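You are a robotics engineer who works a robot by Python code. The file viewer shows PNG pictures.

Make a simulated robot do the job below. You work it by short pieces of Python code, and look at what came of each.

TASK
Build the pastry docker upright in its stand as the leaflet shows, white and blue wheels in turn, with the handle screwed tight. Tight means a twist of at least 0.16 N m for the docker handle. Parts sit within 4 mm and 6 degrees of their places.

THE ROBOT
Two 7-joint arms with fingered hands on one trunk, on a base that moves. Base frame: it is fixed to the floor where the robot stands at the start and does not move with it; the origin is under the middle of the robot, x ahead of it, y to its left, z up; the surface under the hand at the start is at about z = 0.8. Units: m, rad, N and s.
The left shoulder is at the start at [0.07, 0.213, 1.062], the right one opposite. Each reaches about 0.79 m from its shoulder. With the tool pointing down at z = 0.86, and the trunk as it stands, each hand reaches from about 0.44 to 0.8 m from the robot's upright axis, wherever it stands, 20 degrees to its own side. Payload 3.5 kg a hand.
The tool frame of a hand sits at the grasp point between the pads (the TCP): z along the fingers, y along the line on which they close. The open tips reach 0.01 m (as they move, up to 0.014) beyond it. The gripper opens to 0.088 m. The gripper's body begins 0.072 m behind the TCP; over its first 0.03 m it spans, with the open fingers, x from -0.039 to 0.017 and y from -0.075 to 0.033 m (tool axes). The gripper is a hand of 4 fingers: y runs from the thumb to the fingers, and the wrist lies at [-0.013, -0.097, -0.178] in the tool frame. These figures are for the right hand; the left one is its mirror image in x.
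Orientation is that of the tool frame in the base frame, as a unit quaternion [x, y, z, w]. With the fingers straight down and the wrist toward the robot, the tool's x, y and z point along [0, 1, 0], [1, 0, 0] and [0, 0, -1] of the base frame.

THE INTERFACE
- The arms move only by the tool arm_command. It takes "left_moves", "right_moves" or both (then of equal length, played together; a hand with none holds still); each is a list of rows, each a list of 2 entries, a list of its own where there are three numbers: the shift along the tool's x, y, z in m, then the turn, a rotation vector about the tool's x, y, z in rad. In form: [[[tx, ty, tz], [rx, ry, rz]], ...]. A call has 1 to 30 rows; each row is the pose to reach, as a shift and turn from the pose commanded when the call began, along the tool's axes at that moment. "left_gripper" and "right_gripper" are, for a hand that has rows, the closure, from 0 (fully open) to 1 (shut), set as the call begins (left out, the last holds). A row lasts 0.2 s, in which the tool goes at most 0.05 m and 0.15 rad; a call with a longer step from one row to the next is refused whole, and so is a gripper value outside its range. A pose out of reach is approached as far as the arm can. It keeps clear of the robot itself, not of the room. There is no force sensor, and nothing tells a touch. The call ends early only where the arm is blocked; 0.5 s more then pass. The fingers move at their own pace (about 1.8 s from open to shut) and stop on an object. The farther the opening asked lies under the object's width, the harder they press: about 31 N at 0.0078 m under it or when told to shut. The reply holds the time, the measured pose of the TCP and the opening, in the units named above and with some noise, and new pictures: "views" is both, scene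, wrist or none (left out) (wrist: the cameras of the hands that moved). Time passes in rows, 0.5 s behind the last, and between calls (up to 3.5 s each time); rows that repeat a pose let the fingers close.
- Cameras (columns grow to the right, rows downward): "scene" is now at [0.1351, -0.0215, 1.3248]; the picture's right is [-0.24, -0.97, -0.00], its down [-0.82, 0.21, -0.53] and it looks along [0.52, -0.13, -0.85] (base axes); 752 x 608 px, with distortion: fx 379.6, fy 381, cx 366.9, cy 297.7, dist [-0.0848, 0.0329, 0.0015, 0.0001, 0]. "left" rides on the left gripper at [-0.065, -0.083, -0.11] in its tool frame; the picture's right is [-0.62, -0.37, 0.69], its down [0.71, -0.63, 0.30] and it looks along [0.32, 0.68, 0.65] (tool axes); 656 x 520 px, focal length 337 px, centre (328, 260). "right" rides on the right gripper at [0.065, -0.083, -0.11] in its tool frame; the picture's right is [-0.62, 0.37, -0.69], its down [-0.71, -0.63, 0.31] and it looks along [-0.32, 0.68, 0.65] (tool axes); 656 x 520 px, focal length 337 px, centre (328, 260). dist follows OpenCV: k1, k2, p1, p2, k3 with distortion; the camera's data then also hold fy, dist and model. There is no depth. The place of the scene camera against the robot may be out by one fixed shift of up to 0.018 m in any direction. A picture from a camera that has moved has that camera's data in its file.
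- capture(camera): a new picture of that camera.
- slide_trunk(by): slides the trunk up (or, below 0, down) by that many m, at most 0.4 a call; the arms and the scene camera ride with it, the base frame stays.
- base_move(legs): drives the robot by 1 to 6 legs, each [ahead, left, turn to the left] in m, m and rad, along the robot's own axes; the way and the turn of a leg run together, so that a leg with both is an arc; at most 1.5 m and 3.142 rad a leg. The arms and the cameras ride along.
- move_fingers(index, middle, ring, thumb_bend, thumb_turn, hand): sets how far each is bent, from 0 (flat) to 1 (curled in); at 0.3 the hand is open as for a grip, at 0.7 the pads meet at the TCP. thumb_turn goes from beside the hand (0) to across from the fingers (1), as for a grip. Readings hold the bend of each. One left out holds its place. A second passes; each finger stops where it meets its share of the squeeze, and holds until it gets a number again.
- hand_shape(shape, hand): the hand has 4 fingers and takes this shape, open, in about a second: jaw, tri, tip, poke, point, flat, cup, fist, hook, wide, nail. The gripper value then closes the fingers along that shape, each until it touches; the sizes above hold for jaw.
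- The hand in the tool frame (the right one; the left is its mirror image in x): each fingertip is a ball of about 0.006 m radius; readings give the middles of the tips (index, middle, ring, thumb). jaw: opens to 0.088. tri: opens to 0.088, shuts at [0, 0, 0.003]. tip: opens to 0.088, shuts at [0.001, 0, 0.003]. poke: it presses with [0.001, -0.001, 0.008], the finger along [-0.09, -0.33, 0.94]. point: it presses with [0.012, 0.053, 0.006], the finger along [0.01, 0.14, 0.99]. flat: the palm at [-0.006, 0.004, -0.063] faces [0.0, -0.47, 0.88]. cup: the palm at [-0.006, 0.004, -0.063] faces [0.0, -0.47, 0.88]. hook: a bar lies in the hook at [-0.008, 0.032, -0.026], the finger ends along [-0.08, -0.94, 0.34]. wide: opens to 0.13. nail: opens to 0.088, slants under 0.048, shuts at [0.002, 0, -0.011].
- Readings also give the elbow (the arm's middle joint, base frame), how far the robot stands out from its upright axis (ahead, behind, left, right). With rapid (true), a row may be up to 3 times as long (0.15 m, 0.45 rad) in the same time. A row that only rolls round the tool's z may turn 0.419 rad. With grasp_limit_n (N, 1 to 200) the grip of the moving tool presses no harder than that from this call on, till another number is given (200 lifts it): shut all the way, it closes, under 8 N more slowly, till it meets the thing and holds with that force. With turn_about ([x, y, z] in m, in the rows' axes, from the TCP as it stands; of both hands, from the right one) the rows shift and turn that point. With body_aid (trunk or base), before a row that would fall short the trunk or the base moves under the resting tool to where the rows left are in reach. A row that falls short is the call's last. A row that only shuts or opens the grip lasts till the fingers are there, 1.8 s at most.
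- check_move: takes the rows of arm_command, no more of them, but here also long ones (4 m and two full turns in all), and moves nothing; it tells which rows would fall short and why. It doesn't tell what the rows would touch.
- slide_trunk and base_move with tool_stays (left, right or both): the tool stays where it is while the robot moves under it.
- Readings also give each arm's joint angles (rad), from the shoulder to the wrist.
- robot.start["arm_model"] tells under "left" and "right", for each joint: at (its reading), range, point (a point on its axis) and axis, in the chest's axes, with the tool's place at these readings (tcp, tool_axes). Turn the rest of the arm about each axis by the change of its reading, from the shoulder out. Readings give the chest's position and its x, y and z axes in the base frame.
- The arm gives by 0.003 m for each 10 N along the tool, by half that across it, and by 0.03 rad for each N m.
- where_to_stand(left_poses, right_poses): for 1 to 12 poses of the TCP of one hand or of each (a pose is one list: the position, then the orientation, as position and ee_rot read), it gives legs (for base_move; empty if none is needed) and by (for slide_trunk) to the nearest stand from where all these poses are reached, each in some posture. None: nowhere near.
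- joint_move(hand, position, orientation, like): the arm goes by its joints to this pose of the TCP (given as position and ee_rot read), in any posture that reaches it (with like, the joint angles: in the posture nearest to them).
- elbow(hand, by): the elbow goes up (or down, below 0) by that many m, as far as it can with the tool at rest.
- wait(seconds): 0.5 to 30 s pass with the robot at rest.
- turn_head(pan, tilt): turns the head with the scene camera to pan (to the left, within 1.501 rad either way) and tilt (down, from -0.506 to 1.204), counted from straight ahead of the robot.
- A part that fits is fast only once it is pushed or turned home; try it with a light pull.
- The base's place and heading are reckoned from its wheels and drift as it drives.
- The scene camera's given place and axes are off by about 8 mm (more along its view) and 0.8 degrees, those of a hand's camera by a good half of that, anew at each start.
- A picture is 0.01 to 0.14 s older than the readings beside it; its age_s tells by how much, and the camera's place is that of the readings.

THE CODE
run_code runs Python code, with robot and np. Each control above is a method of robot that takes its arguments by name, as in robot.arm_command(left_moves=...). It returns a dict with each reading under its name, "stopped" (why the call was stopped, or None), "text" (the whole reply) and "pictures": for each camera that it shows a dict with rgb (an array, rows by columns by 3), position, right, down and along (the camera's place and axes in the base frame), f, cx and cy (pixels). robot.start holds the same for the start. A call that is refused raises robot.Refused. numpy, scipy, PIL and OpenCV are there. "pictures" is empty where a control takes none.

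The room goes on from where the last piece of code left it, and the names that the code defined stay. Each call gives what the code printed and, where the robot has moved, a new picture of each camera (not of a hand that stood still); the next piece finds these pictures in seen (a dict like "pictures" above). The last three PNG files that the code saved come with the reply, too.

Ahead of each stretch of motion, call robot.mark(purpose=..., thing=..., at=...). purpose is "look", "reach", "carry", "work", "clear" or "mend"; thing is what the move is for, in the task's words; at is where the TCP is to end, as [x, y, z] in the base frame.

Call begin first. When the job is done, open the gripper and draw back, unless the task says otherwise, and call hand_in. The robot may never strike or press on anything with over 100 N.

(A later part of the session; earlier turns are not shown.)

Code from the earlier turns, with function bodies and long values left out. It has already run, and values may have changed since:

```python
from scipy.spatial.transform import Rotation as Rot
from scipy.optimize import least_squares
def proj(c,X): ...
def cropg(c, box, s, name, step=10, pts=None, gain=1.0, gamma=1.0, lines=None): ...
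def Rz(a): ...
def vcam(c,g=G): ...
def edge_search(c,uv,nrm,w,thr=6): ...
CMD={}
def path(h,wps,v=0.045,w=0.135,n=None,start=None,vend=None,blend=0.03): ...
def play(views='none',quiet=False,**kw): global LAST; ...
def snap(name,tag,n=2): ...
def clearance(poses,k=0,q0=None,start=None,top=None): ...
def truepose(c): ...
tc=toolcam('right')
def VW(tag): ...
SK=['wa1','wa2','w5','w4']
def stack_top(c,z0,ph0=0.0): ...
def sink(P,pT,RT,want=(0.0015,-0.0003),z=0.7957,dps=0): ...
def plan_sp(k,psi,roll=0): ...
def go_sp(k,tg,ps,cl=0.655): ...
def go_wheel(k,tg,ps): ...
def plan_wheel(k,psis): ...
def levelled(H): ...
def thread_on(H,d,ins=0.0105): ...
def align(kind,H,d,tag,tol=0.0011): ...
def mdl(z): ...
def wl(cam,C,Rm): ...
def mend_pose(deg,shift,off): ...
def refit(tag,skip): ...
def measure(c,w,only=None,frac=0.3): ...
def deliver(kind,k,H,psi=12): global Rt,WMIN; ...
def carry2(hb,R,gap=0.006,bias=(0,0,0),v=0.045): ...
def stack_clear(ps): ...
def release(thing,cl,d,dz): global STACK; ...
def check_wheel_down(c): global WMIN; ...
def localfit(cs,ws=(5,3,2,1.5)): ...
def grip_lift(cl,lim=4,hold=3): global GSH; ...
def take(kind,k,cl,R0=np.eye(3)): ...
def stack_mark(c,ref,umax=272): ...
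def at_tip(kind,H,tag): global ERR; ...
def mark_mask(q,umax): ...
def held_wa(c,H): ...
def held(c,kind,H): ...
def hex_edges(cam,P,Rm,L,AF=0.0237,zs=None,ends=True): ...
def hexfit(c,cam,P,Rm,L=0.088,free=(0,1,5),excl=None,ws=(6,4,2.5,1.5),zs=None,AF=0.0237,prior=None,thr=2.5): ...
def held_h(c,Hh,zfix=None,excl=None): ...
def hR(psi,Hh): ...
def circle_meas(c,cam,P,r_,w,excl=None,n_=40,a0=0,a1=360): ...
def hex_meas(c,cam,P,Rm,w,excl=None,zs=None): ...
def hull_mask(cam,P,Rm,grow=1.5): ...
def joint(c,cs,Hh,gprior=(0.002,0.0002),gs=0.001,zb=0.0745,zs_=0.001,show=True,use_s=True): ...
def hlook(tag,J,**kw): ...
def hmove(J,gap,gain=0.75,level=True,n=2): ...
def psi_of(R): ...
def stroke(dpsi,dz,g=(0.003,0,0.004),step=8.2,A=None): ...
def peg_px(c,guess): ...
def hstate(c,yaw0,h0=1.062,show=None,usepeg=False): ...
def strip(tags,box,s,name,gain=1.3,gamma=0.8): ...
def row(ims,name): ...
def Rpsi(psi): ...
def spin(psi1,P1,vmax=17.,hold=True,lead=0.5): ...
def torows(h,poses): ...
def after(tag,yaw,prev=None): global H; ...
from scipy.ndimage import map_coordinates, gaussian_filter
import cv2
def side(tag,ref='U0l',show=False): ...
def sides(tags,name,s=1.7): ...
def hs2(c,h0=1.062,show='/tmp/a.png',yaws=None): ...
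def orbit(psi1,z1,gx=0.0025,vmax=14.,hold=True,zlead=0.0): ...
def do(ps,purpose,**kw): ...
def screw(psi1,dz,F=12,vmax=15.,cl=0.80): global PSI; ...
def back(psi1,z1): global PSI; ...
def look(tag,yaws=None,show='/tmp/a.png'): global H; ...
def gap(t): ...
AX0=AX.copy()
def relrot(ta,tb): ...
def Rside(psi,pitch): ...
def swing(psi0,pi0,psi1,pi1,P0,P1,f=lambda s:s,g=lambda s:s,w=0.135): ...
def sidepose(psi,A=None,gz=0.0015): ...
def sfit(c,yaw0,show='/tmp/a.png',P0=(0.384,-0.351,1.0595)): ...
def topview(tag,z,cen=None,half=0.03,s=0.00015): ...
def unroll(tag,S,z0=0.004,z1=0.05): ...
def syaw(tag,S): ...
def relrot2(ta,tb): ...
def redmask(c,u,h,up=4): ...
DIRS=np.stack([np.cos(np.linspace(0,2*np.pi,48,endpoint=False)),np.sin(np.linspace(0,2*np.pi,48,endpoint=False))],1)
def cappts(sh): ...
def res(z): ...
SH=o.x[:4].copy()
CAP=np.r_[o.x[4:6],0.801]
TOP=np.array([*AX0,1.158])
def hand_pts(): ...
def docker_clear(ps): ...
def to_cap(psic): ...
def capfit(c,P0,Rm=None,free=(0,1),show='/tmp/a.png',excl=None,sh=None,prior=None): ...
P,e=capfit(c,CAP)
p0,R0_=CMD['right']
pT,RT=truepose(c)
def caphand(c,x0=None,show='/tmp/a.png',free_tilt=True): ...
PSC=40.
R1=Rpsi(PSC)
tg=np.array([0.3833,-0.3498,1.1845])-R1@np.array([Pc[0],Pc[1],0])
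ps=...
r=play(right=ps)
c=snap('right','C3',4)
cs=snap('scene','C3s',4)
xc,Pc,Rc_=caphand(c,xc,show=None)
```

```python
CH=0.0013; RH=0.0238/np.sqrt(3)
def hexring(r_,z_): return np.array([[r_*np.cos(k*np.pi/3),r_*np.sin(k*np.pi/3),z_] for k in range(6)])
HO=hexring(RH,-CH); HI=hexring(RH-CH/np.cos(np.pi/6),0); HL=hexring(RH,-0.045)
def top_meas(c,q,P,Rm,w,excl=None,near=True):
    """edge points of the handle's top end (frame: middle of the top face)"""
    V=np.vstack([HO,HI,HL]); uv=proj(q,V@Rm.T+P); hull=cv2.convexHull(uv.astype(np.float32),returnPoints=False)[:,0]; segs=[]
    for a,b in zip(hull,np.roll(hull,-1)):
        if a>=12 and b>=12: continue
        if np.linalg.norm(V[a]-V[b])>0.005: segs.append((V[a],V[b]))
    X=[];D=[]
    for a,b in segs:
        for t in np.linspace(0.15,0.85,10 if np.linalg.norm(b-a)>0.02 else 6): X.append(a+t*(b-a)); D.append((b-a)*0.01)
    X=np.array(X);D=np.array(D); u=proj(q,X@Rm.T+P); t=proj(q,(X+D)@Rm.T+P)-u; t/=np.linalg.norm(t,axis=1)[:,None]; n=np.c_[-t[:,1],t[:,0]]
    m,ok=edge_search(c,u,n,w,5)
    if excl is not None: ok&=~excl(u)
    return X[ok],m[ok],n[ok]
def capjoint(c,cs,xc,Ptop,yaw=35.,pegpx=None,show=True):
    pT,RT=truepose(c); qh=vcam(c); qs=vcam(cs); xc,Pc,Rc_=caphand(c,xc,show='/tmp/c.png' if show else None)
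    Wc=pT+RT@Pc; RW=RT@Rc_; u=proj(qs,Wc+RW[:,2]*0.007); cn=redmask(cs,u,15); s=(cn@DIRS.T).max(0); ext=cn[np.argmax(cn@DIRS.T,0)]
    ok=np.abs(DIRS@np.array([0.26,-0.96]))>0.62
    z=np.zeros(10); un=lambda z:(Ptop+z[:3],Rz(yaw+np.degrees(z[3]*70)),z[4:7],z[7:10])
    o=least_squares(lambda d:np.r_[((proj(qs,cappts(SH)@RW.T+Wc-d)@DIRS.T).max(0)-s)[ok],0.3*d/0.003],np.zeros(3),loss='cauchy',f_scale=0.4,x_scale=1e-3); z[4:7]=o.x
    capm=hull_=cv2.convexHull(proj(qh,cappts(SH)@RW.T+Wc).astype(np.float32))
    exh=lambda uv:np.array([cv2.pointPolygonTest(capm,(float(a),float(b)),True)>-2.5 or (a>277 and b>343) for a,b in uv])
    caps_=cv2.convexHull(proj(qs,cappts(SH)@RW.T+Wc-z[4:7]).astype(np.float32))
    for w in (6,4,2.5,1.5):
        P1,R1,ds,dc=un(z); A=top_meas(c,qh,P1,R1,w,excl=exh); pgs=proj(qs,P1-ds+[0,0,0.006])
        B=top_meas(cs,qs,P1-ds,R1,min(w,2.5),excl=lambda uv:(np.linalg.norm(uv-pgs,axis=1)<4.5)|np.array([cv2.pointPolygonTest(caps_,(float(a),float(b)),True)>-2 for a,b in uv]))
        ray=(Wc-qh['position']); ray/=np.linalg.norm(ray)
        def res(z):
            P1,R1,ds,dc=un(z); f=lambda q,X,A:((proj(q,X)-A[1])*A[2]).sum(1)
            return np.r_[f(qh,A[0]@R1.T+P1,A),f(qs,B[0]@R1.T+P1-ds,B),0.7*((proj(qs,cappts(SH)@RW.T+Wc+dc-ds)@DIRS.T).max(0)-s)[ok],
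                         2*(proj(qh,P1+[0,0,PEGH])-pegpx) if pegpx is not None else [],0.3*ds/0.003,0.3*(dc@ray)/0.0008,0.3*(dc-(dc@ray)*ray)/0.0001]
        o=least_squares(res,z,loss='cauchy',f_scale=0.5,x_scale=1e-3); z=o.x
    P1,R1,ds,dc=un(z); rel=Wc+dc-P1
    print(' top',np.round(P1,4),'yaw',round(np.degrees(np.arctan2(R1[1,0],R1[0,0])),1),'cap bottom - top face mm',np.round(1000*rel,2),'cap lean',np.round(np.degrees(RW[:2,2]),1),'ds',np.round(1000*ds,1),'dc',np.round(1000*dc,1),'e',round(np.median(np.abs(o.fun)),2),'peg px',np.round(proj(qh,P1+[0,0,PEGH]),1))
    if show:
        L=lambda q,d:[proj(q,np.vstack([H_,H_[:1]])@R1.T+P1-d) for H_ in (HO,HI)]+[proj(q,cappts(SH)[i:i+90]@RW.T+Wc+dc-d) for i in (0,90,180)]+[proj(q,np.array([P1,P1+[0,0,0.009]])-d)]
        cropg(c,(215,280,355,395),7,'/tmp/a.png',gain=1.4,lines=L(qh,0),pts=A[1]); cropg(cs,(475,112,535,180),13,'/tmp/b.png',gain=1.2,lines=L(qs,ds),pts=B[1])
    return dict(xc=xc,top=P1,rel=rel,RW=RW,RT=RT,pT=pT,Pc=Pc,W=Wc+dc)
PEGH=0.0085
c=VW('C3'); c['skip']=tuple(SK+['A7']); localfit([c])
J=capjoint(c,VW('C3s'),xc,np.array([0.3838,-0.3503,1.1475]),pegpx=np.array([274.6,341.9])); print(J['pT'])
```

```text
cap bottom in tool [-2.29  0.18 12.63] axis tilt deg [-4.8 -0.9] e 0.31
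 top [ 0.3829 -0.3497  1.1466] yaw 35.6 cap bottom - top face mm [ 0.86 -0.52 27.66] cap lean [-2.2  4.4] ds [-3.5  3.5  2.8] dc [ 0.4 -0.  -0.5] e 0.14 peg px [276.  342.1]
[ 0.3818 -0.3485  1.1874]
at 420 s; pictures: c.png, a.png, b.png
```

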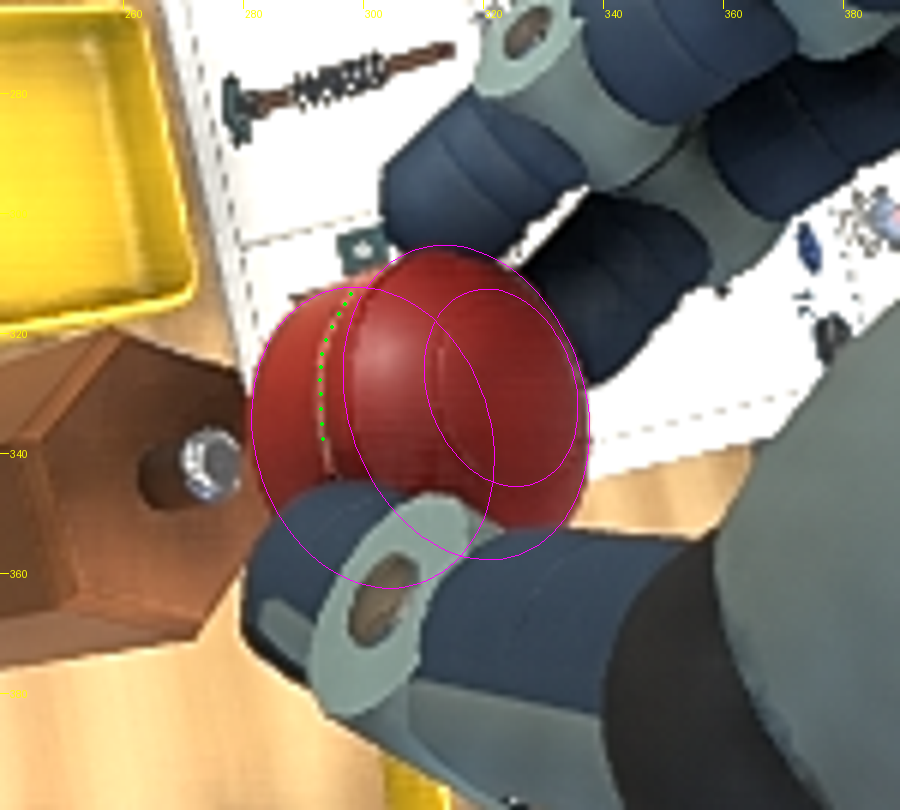

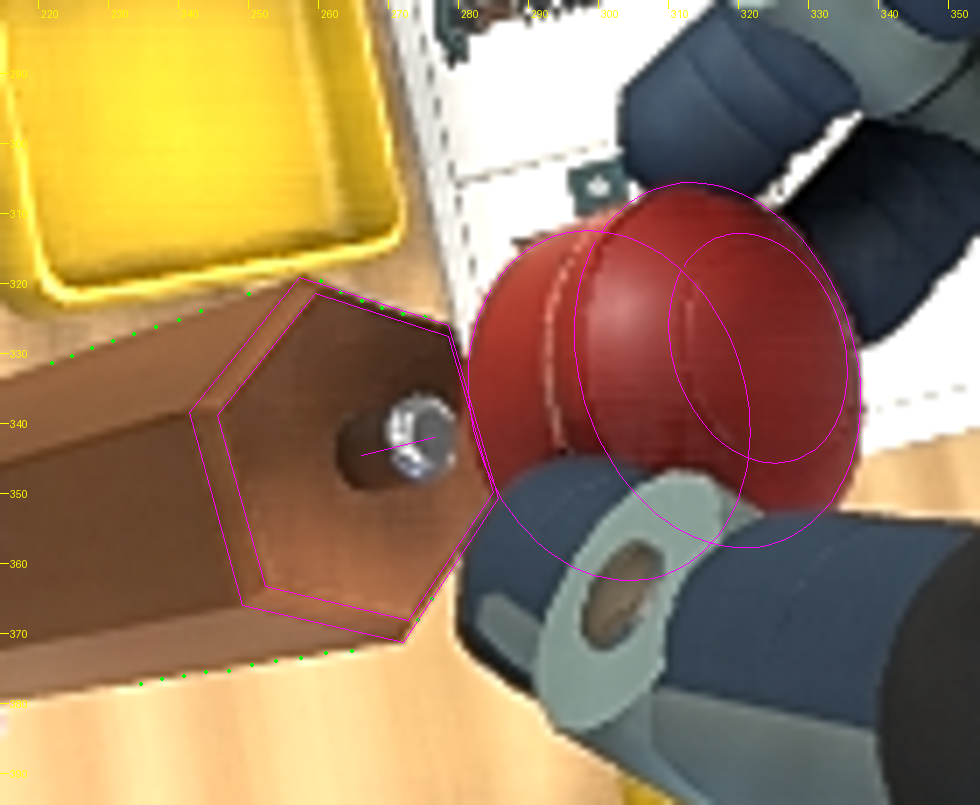

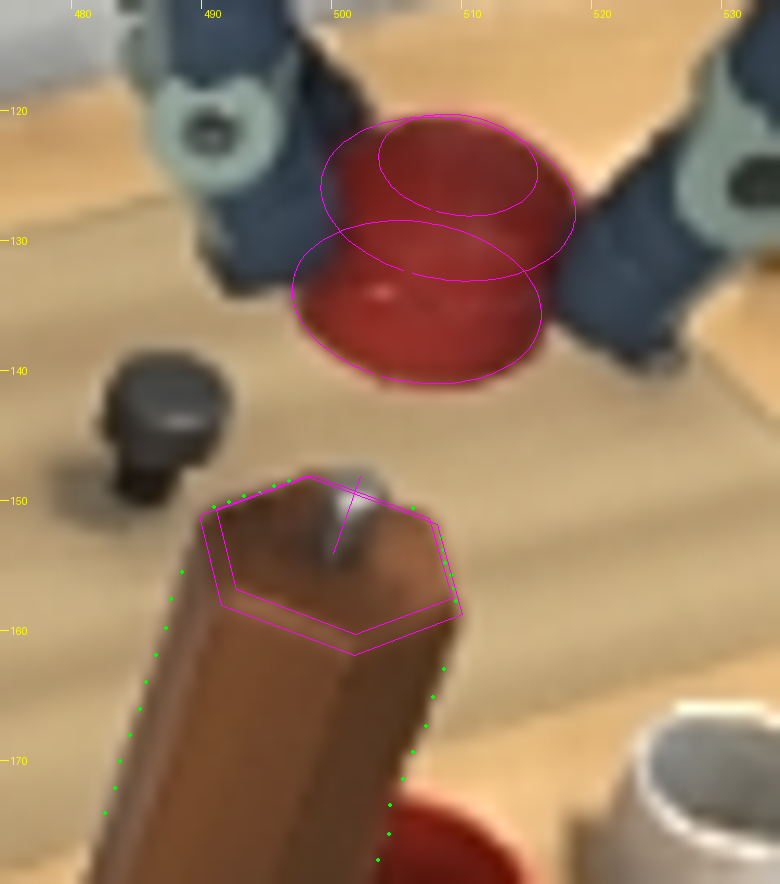

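```python
def capmove(d,lean=(0,0),n=3):
    p0,R0_=CMD['right']; b=p0+R0_@J['Pc']; Rn=Rot.from_rotvec(np.radians([lean[1],-lean[0],0])).as_matrix()@R0_
    return path('right',[(b+np.array(d)-Rn@J['Pc'],Rn)],n=n)
PEGH=0.0075
r=play(right=capmove([-0.0005,0.0003,-0.0145],lean=(-1.4,2.8))); print(r['right_fingertips'])
c=snap('right','C4',4); cs=snap('scene','C4s',5); cl=snap('left','C4l',6)
c['skip']=tuple(SK+['A7']); localfit([c])
J=capjoint(c,cs,J['xc'],J['top']); print(J['pT'])
```

```text
right t 420.8 at [ 0.3824 -0.3503  1.1724] err mm [ 0.1 -0.6  2.3] rot mrad [-2.  0.  4.] w 0.0189 q [2.918, 0.283, -0.426, 1.74, -0.749, -0.801, -0.698] elb [0.0747, -0.3326, 1.4455] chest z 1.1754
[[0.0063, 0.0144, 0.0027], [-0.0071, 0.0143, 0.0028], [-0.0219, -0.0024, -0.0551], [0.0003, -0.0152, 0.0011]]
 cap bottom in tool [ 0.05 -1.6   9.97] axis tilt deg [-0.2  0.9] e 0.22
 top [ 0.3836 -0.3495  1.1477] yaw 35.3 cap bottom - top face mm [ 0.48 -0.5  11.34] cap lean [ 0.9 -3.1] ds [ 3.  -2.  -1.2] dc [ 2.9  0.2 -3.6] e 0.19 peg px [295.2 336.3]
[ 0.3828 -0.3497  1.1725]
at 421 s; pictures: scene, right, c.png, a.png, b.png
```

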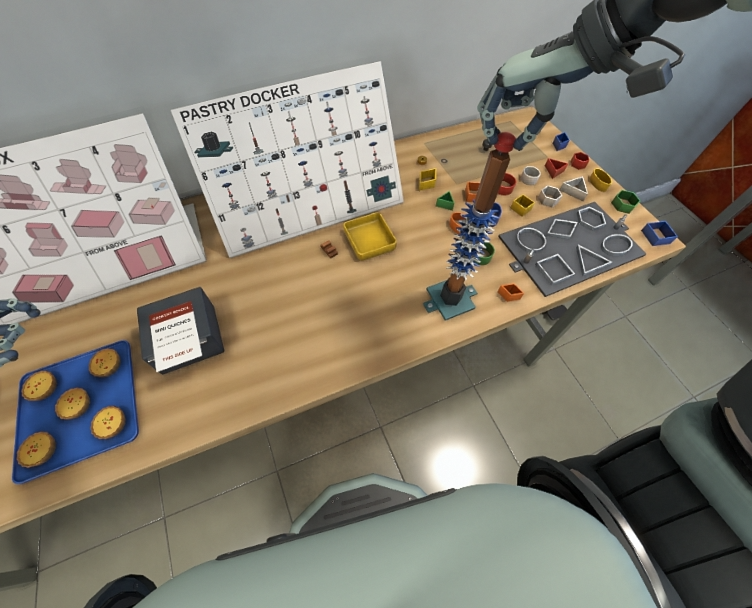

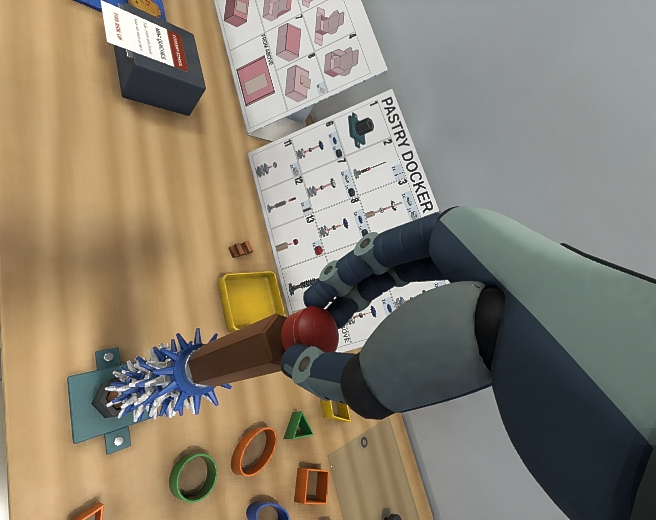

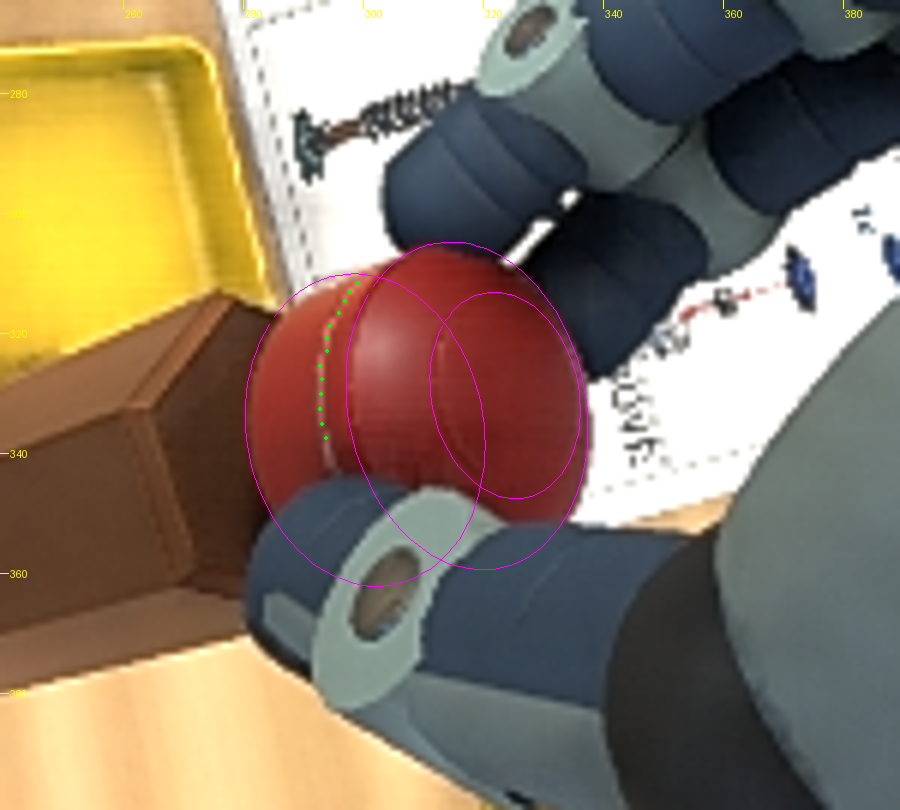

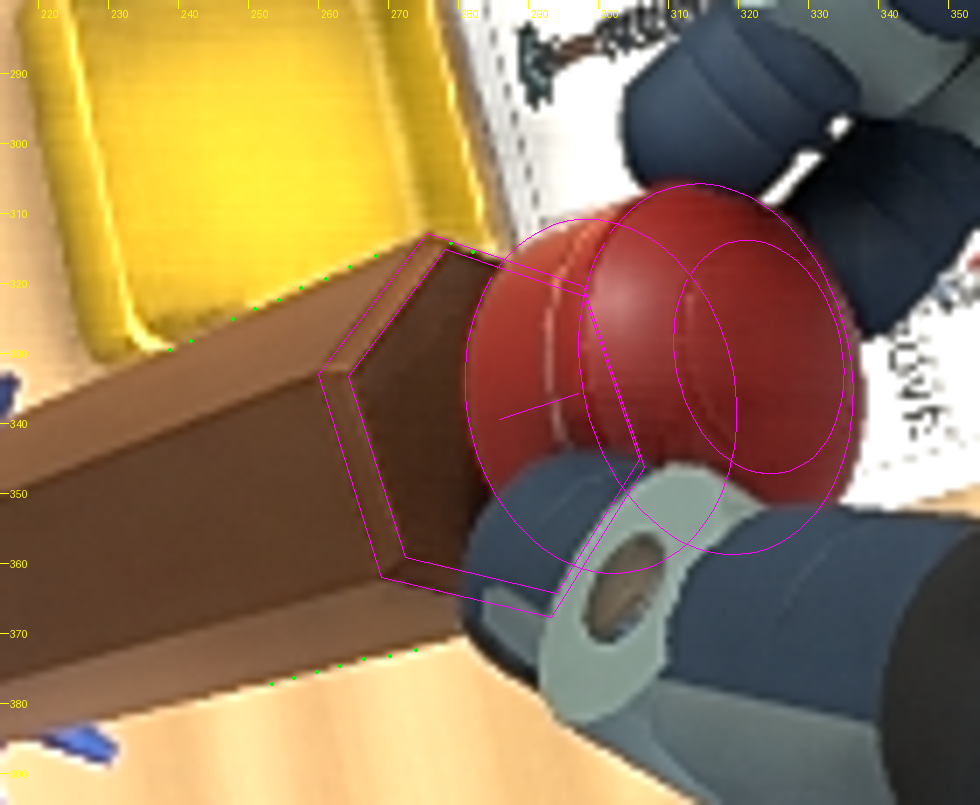

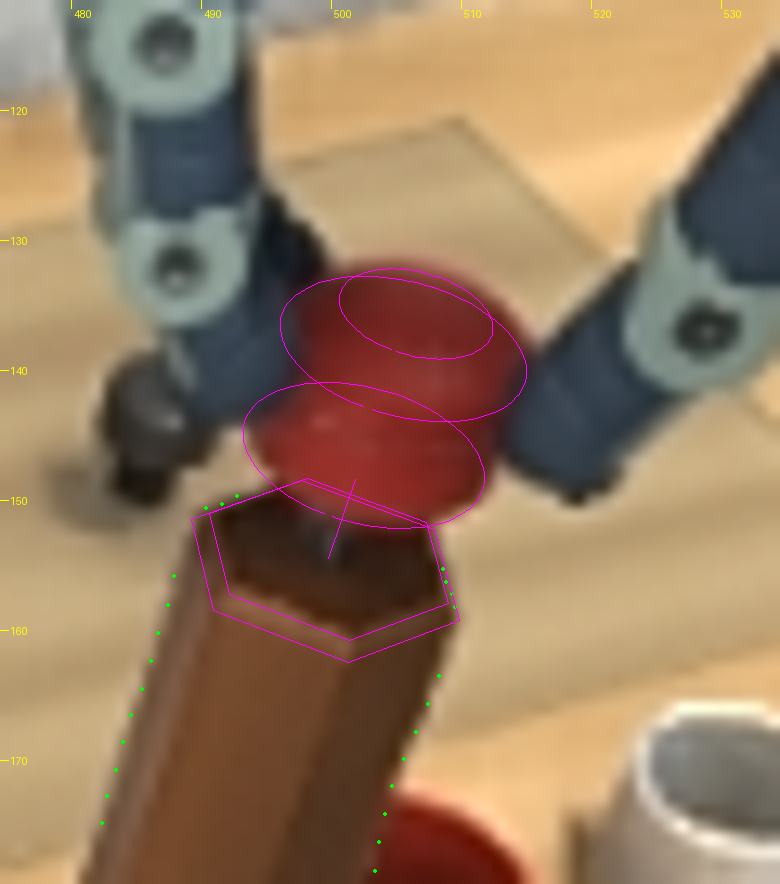

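```python
def redmask(c,u,h,up=4):
    u=np.round(u).astype(int); g=np.asarray(c['rgb'],np.float32)[max(0,u[1]-h):u[1]+h,max(0,u[0]-h):u[0]+h]; o=np.array([max(0,u[0]-h),max(0,u[1]-h)])
    G=cv2.resize(g,None,fx=up,fy=up,interpolation=cv2.INTER_CUBIC); red=(G[...,0]-2.2*G[...,1]+1.2*G[...,2]); lev=np.percentile(red[red>25],35)
    m=(red>0.5*lev).astype(np.uint8); m=cv2.morphologyEx(m,cv2.MORPH_OPEN,np.ones((7,7),np.uint8)); n,lab,st,ce=cv2.connectedComponentsWithStats(m)
    k=1+np.argmax(st[1:,4]/(1+(np.linalg.norm(ce[1:]-h*up,axis=1)/(0.4*h*up))**4))
    cn=max(cv2.findContours((lab==k).astype(np.uint8),cv2.RETR_EXTERNAL,cv2.CHAIN_APPROX_NONE)[0],key=len)[:,0]
    return (cn+0.5)/up-0.5+o
x3=np.array([-0.00229,0.00018,0.01263,0,0])
for t in ('C1','C2','C3','C4'): x_,_,_=caphand(VW(t),x3,show=None)
J3=capjoint(VW('C3'),VW('C3s'),x3,np.array([0.3829,-0.3497,1.1466]),pegpx=np.array([274.6,341.9]),show=False)
J=capjoint(VW('C4'),VW('C4s'),x3,np.array([0.3829,-0.3497,1.1466]))
print('from hand poses only:',np.round(1000*(J['pT']+J['RT']@(J3['RT'].T@(J3['W']-J3['pT']))-J3['top']),2))
```

```text
cap bottom in tool [-0.85  0.2  11.34] axis tilt deg [-1.7 -3. ] e 0.17
 cap bottom in tool [-0.77 -0.25 11.36] axis tilt deg [-2.  -2.4] e 0.14
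 cap bottom in tool [-1.18 -1.39 11.1 ] axis tilt deg [-3.3 -1.6] e 0.24
 cap bottom in tool [-1.09 -1.04 11.11] axis tilt deg [-4.  -1.5] e 0.24
 cap bottom in tool [-1.18 -1.39 11.1 ] axis tilt deg [-3.3 -1.6] e 0.24
 top [ 0.3828 -0.3497  1.1467] yaw 35.8 cap bottom - top face mm [ 0.53 -0.7  27.49] cap lean [-0.7  3.7] ds [-1.8  1.6  1. ] dc [ 1.8 -0.  -2.1] e 0.11 peg px [274.6 342.4]
 cap bottom in tool [-1.09 -1.04 11.11] axis tilt deg [-4.  -1.5] e 0.24
 top [ 0.3836 -0.3495  1.1479] yaw 36.7 cap bottom - top face mm [-0.07 -1.05 11.92] cap lean [0.3 1.4] ds [0.8 0.1 1. ] dc [ 1.2  0.1 -1.5] e 0.12 peg px [295.6 336.3]
from hand poses only: [ 1.11 -1.18 12.48]
at 421 s; pictures: c.png, a.png, b.png
```

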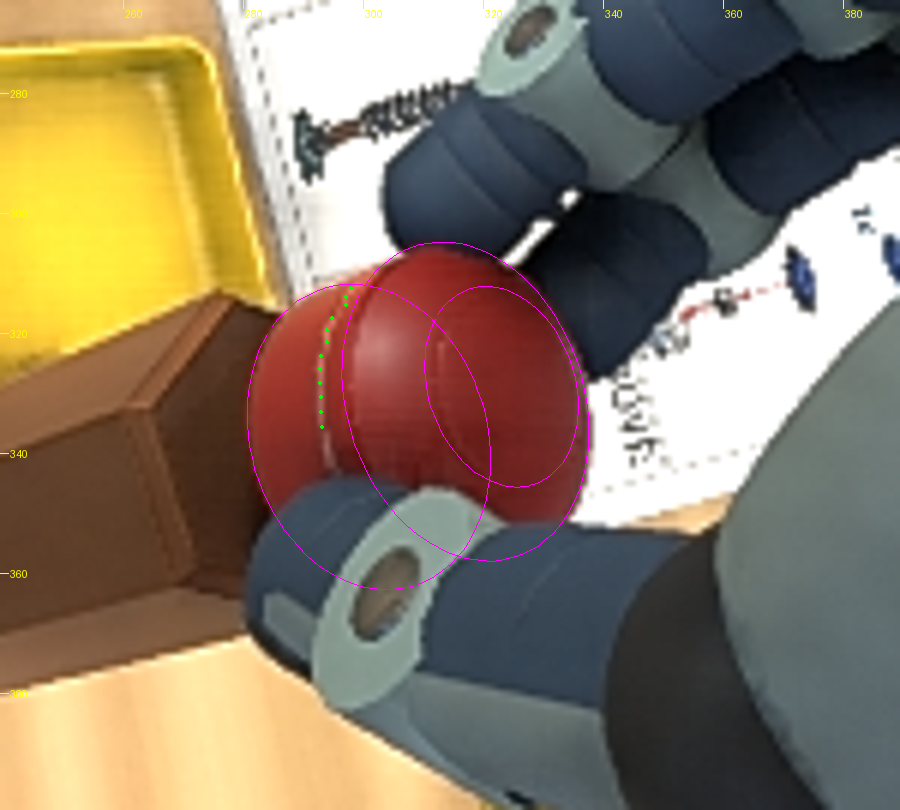

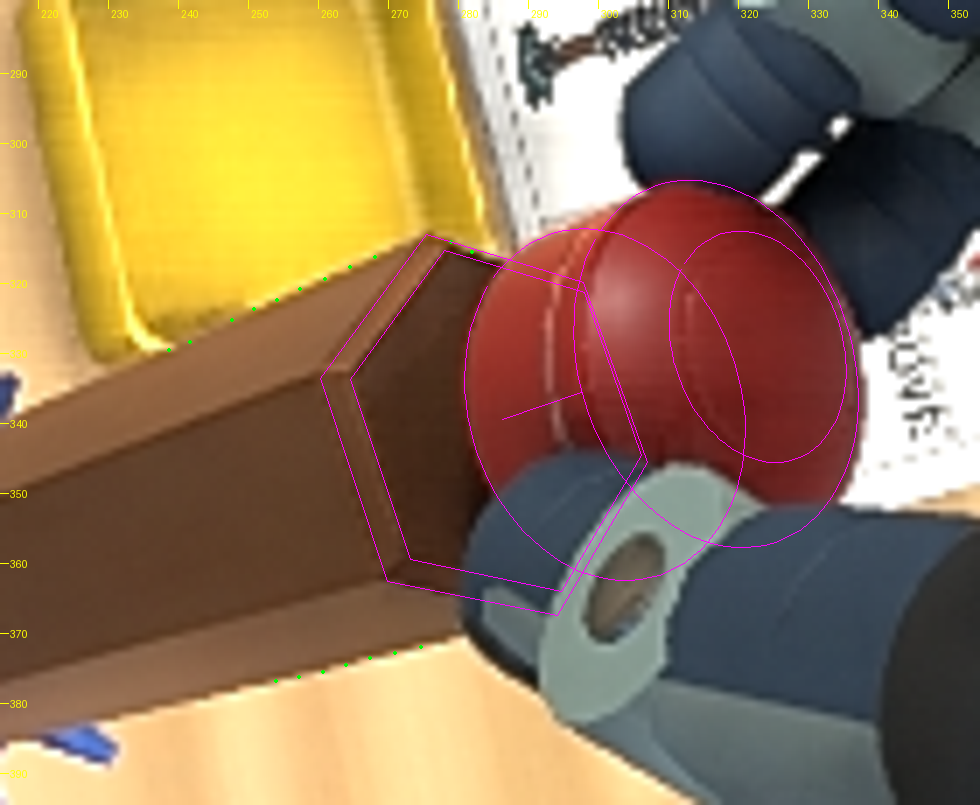

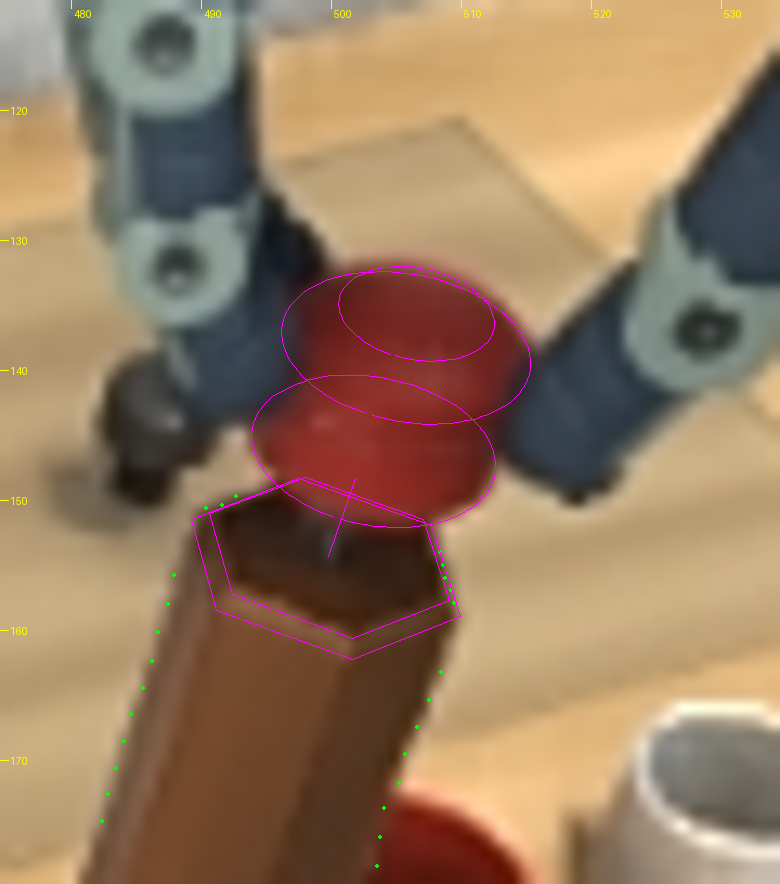

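```python
p0,R0_=CMD['right']; d=np.array([-0.0003,0.0007,0])
r=play(right=[(p0+d+[0,0,z],R0_) for z in (-0.0012,-0.003,-0.005,-0.007)]); print(r['right_fingertips'])
c=snap('right','C5',4); cs=snap('scene','C5s',5); cl=snap('left','C5l',6)
c['skip']=tuple(SK+['A7']); localfit([c])
J=capjoint(c,cs,x3,np.array([0.3832,-0.3496,1.1472])); print(J['pT'])
row([cropg(VW(t),(575,245,635,305),8,None,gain=1.4) for t in ('C3l','C4l','C5l')],'/tmp/c.png')
```

```text
right t 422.3 at [ 0.3806 -0.3487  1.1641] err mm [-1.4  0.3  1. ] rot mrad [-1.  2.  1.] w 0.0189 q [2.911, 0.276, -0.433, 1.763, -0.745, -0.778, -0.716] elb [0.0758, -0.3343, 1.4448] chest z 1.1754
[[0.0063, 0.0144, 0.0027], [-0.0076, 0.0153, 0.003], [-0.0219, -0.0024, -0.0551], [0.0001, -0.0149, 0.0023]]
 cap bottom in tool [-0.68 -1.87  9.84] axis tilt deg [-3.8 -1.6] e 0.22
 top [ 0.3835 -0.35    1.1488] yaw 28.7 cap bottom - top face mm [-0.54 -0.26  2.09] cap lean [0.4 1.2] ds [ 6.4 -6.1 -5.6] dc [ 2.2  0.1 -2.7] e 0.14 peg px [310.5 333.7]
[ 0.382  -0.3491  1.1634]
at 422 s; pictures: scene, right, a.png, b.png, c.png
```

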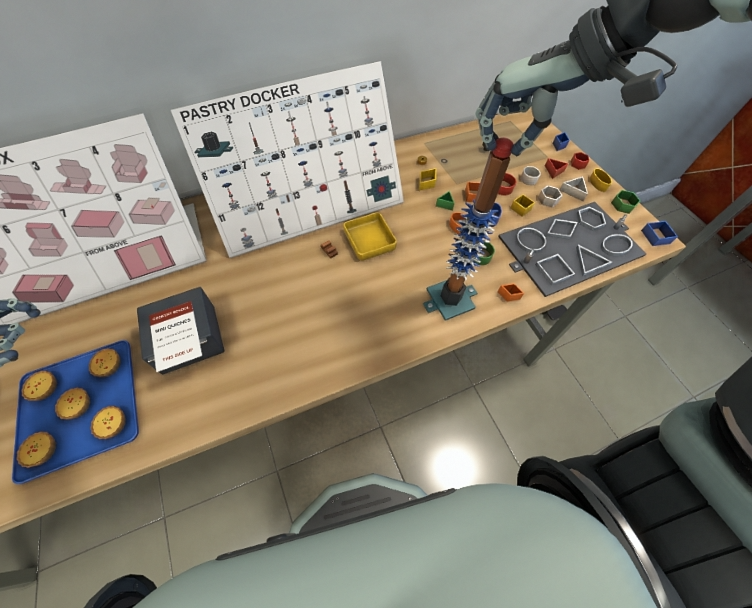

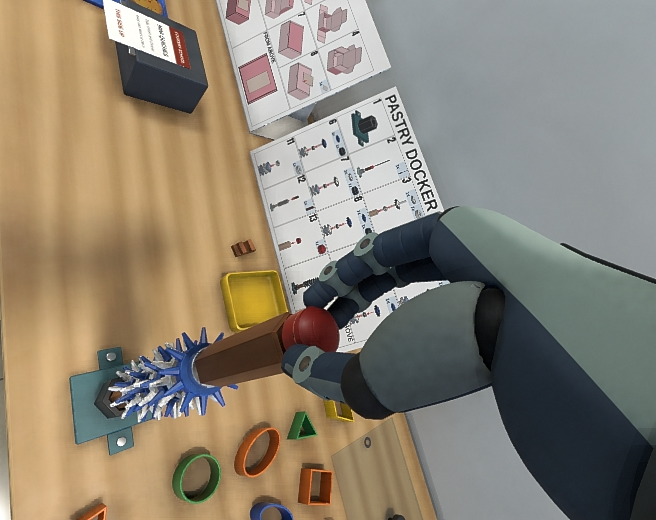

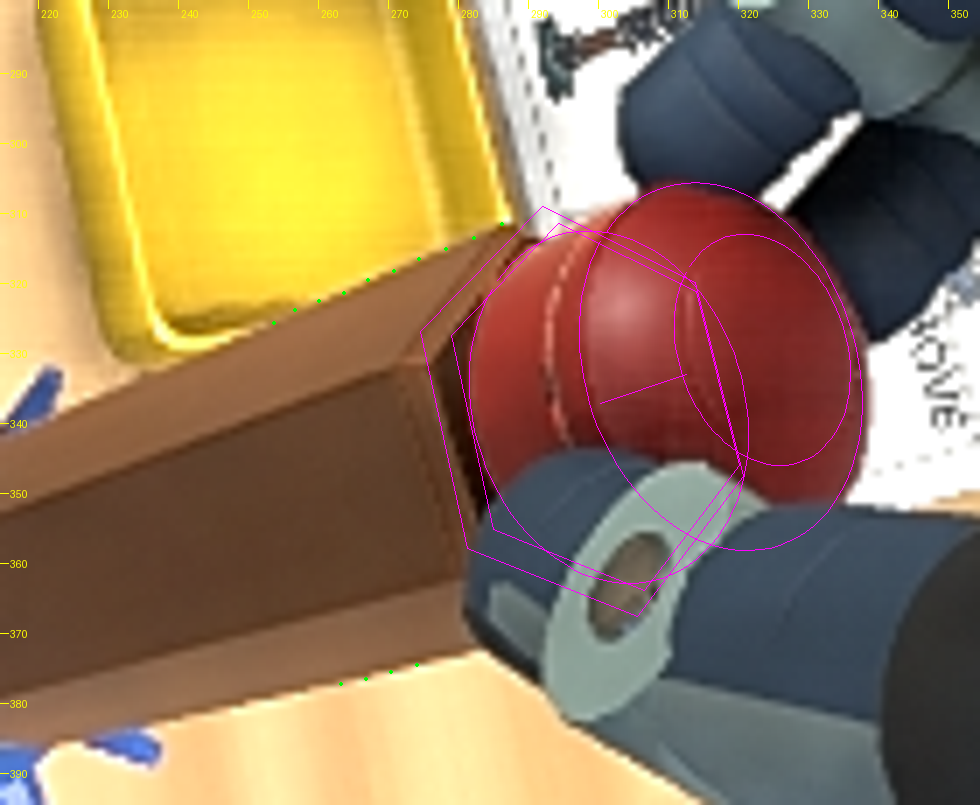

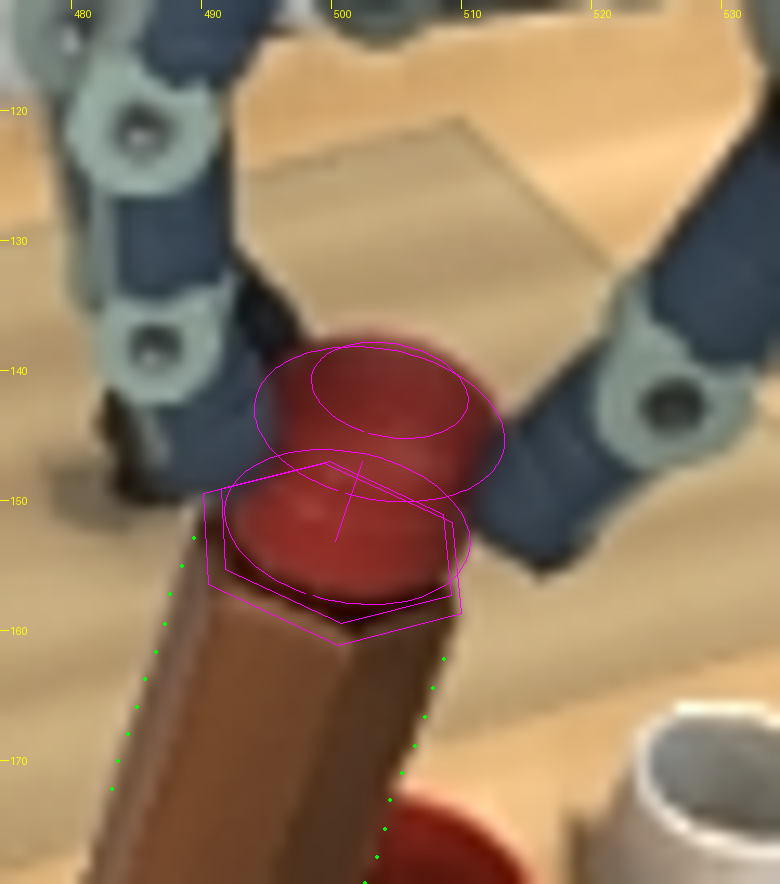

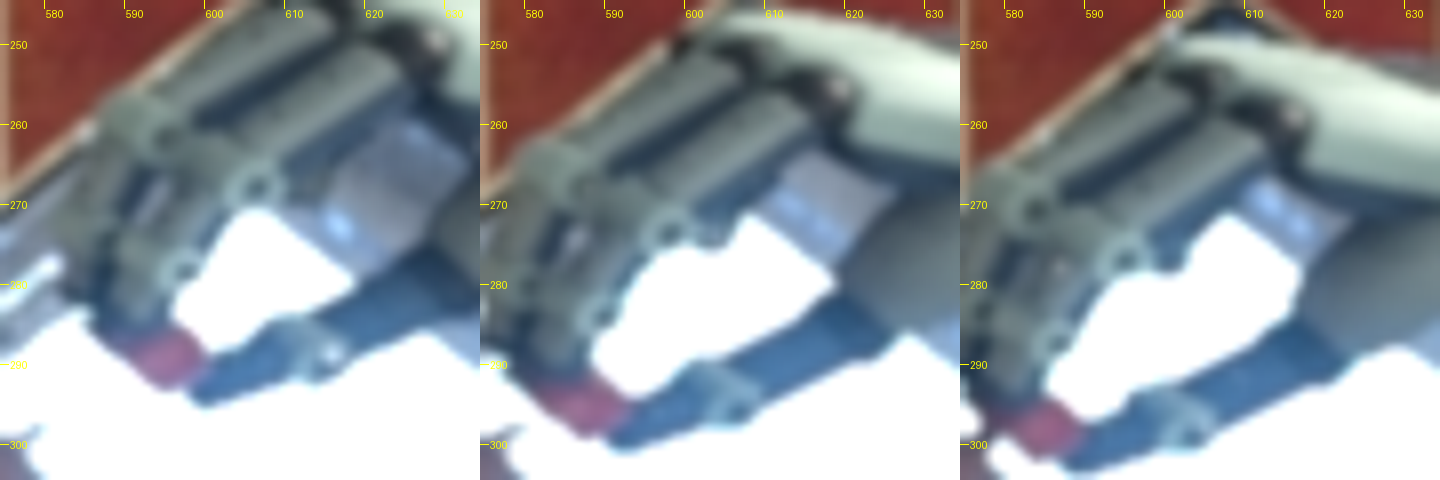

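```python
p0,R0_=CMD['right']
robot.mark(purpose='work',thing='cap',at=[float(p0[0]),float(p0[1]),float(p0[2]-0.0085)])
r=play(right=[(p0+[0.0003,0,z],R0_) for z in (-0.0015,-0.0035,-0.0055,-0.0072,-0.0085)]); print(r['right_fingertips'])
c=snap('right','C6',4); cs=snap('scene','C6s',5); cl=snap('left','C6l',6)
c['skip']=tuple(SK+['A7']); localfit([c]); print(truepose(c)[0])
row([cropg(VW(t),(245,285,355,395),6.5,None,gain=1.5) for t in ('C5','C6')],'/tmp/a.png')
row([cropg(VW(t),(478,125,528,180),13,None,gain=1.3) for t in ('C5s','C6s')],'/tmp/b.png')
```

```text
right t 423.7 at [ 0.3817 -0.3489  1.159 ] err mm [-0.6  0.1  4.4] rot mrad [-3. -2.  4.] w 0.0189 q [2.899, 0.276, -0.436, 1.77, -0.744, -0.761, -0.731] elb [0.0791, -0.3331, 1.4442] chest z 1.1766
[[0.0071, 0.013, 0.0032], [-0.0085, 0.0137, 0.003], [-0.0219, -0.0024, -0.0551], [0.0001, -0.0152, 0.0021]]
[ 0.3819 -0.3487  1.1594]
at 424 s; pictures: scene, right, a.png, b.png
```

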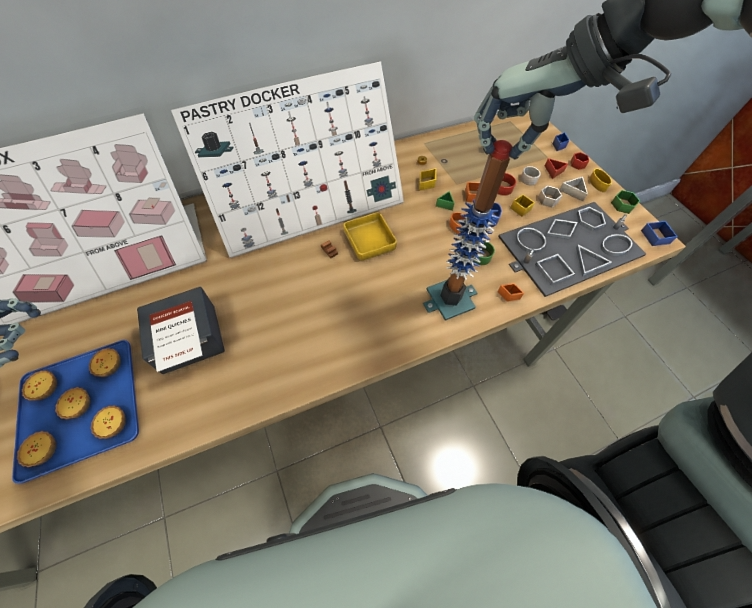

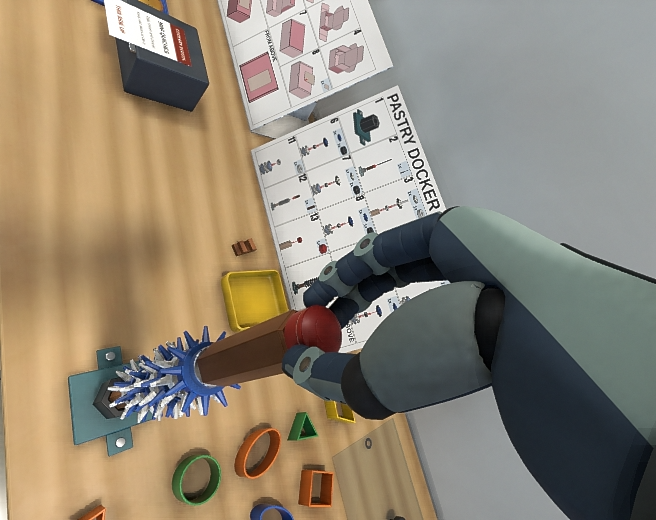

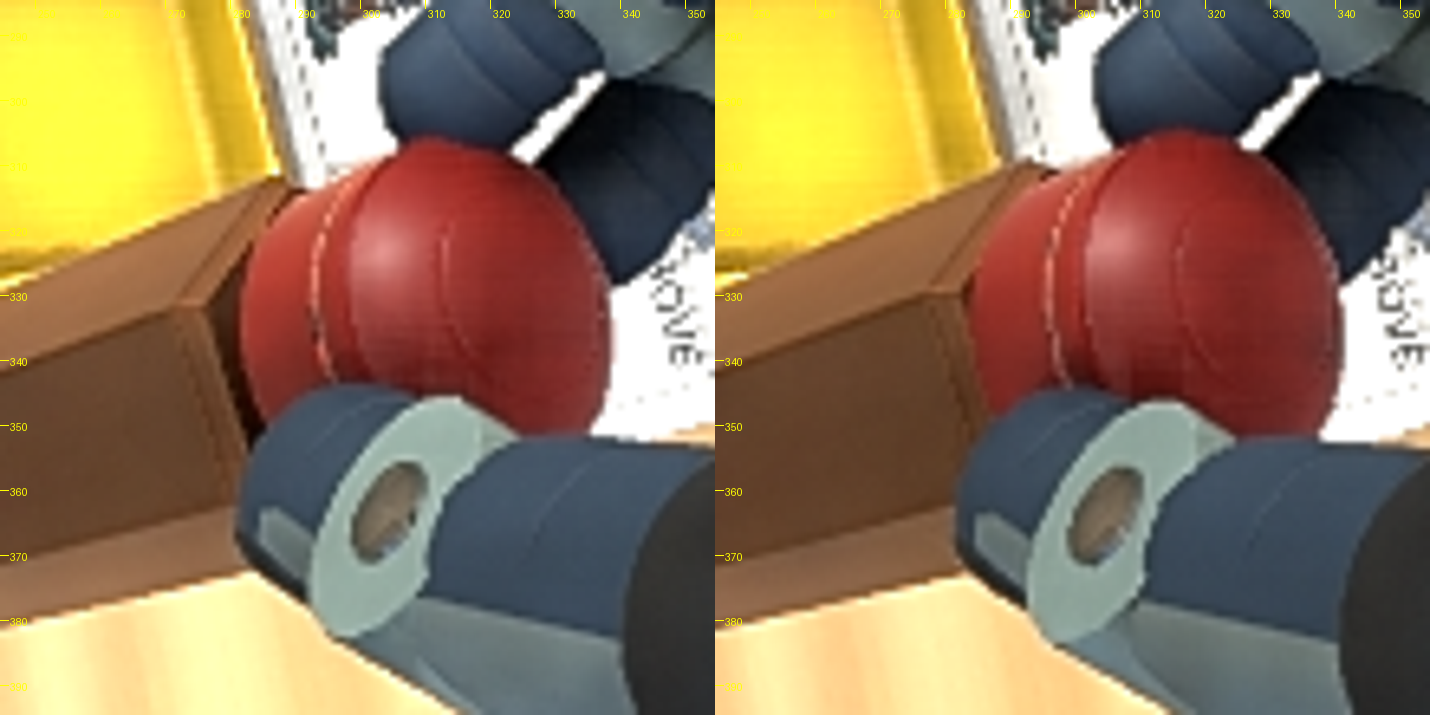

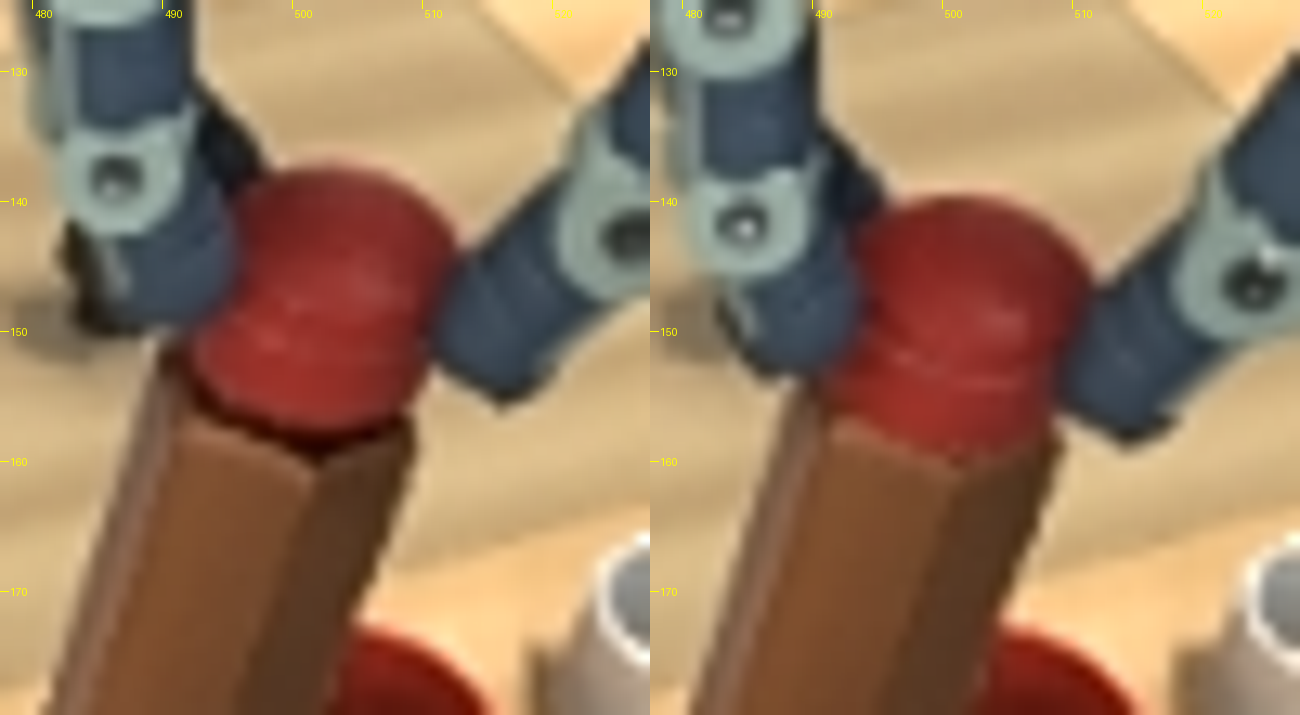

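```python
p0,R0_=CMD['right']
robot.mark(purpose='work',thing='cap',at=[float(p0[0]),float(p0[1]),float(p0[2]+0.0088)])
r=play(right=[(p0+[0,0,z],R0_) for z in (0.003,0.0065,0.0088)]); print(r['right_fingertips'])
c=snap('right','C7',4); cs=snap('scene','C7s',5); cl=snap('left','C7l',6)
c['skip']=tuple(SK+['A7']); localfit([c]); print(truepose(c)[0])
row([cropg(VW(t),(245,285,355,395),6.5,None,gain=1.5) for t in ('C6','C7')],'/tmp/a.png')
row([cropg(VW(t),(435,125,525,315),5.5,None,gain=1.2) for t in ('C6s','C7s')],'/tmp/b.png')
sides(['C6l','C7l'],'/tmp/c.png')
```

```text
right t 424.8 at [ 0.3821 -0.3473  1.1643] err mm [-0.2  1.7  0.9] rot mrad [-0.  4.  1.] w 0.0186 q [2.908, 0.276, -0.429, 1.761, -0.744, -0.777, -0.714] elb [0.0752, -0.3334, 1.4428] chest z 1.1768
[[0.0071, 0.013, 0.0032], [-0.0069, 0.0151, 0.0033], [-0.0219, -0.0024, -0.0551], [0.0001, -0.0152, 0.0021]]
[ 0.3824 -0.3479  1.1637]
C6l [0.4  0.21] edge z by column [4.5 5.6 5.8 5.6 5.7 4.9 5.2]
C7l [0.07 0.08] edge z by column [4.6 4.9 4.7 5.1 5.8 5.7 6.2]
at 425 s; pictures: scene, right, a.png, b.png, c.png
```

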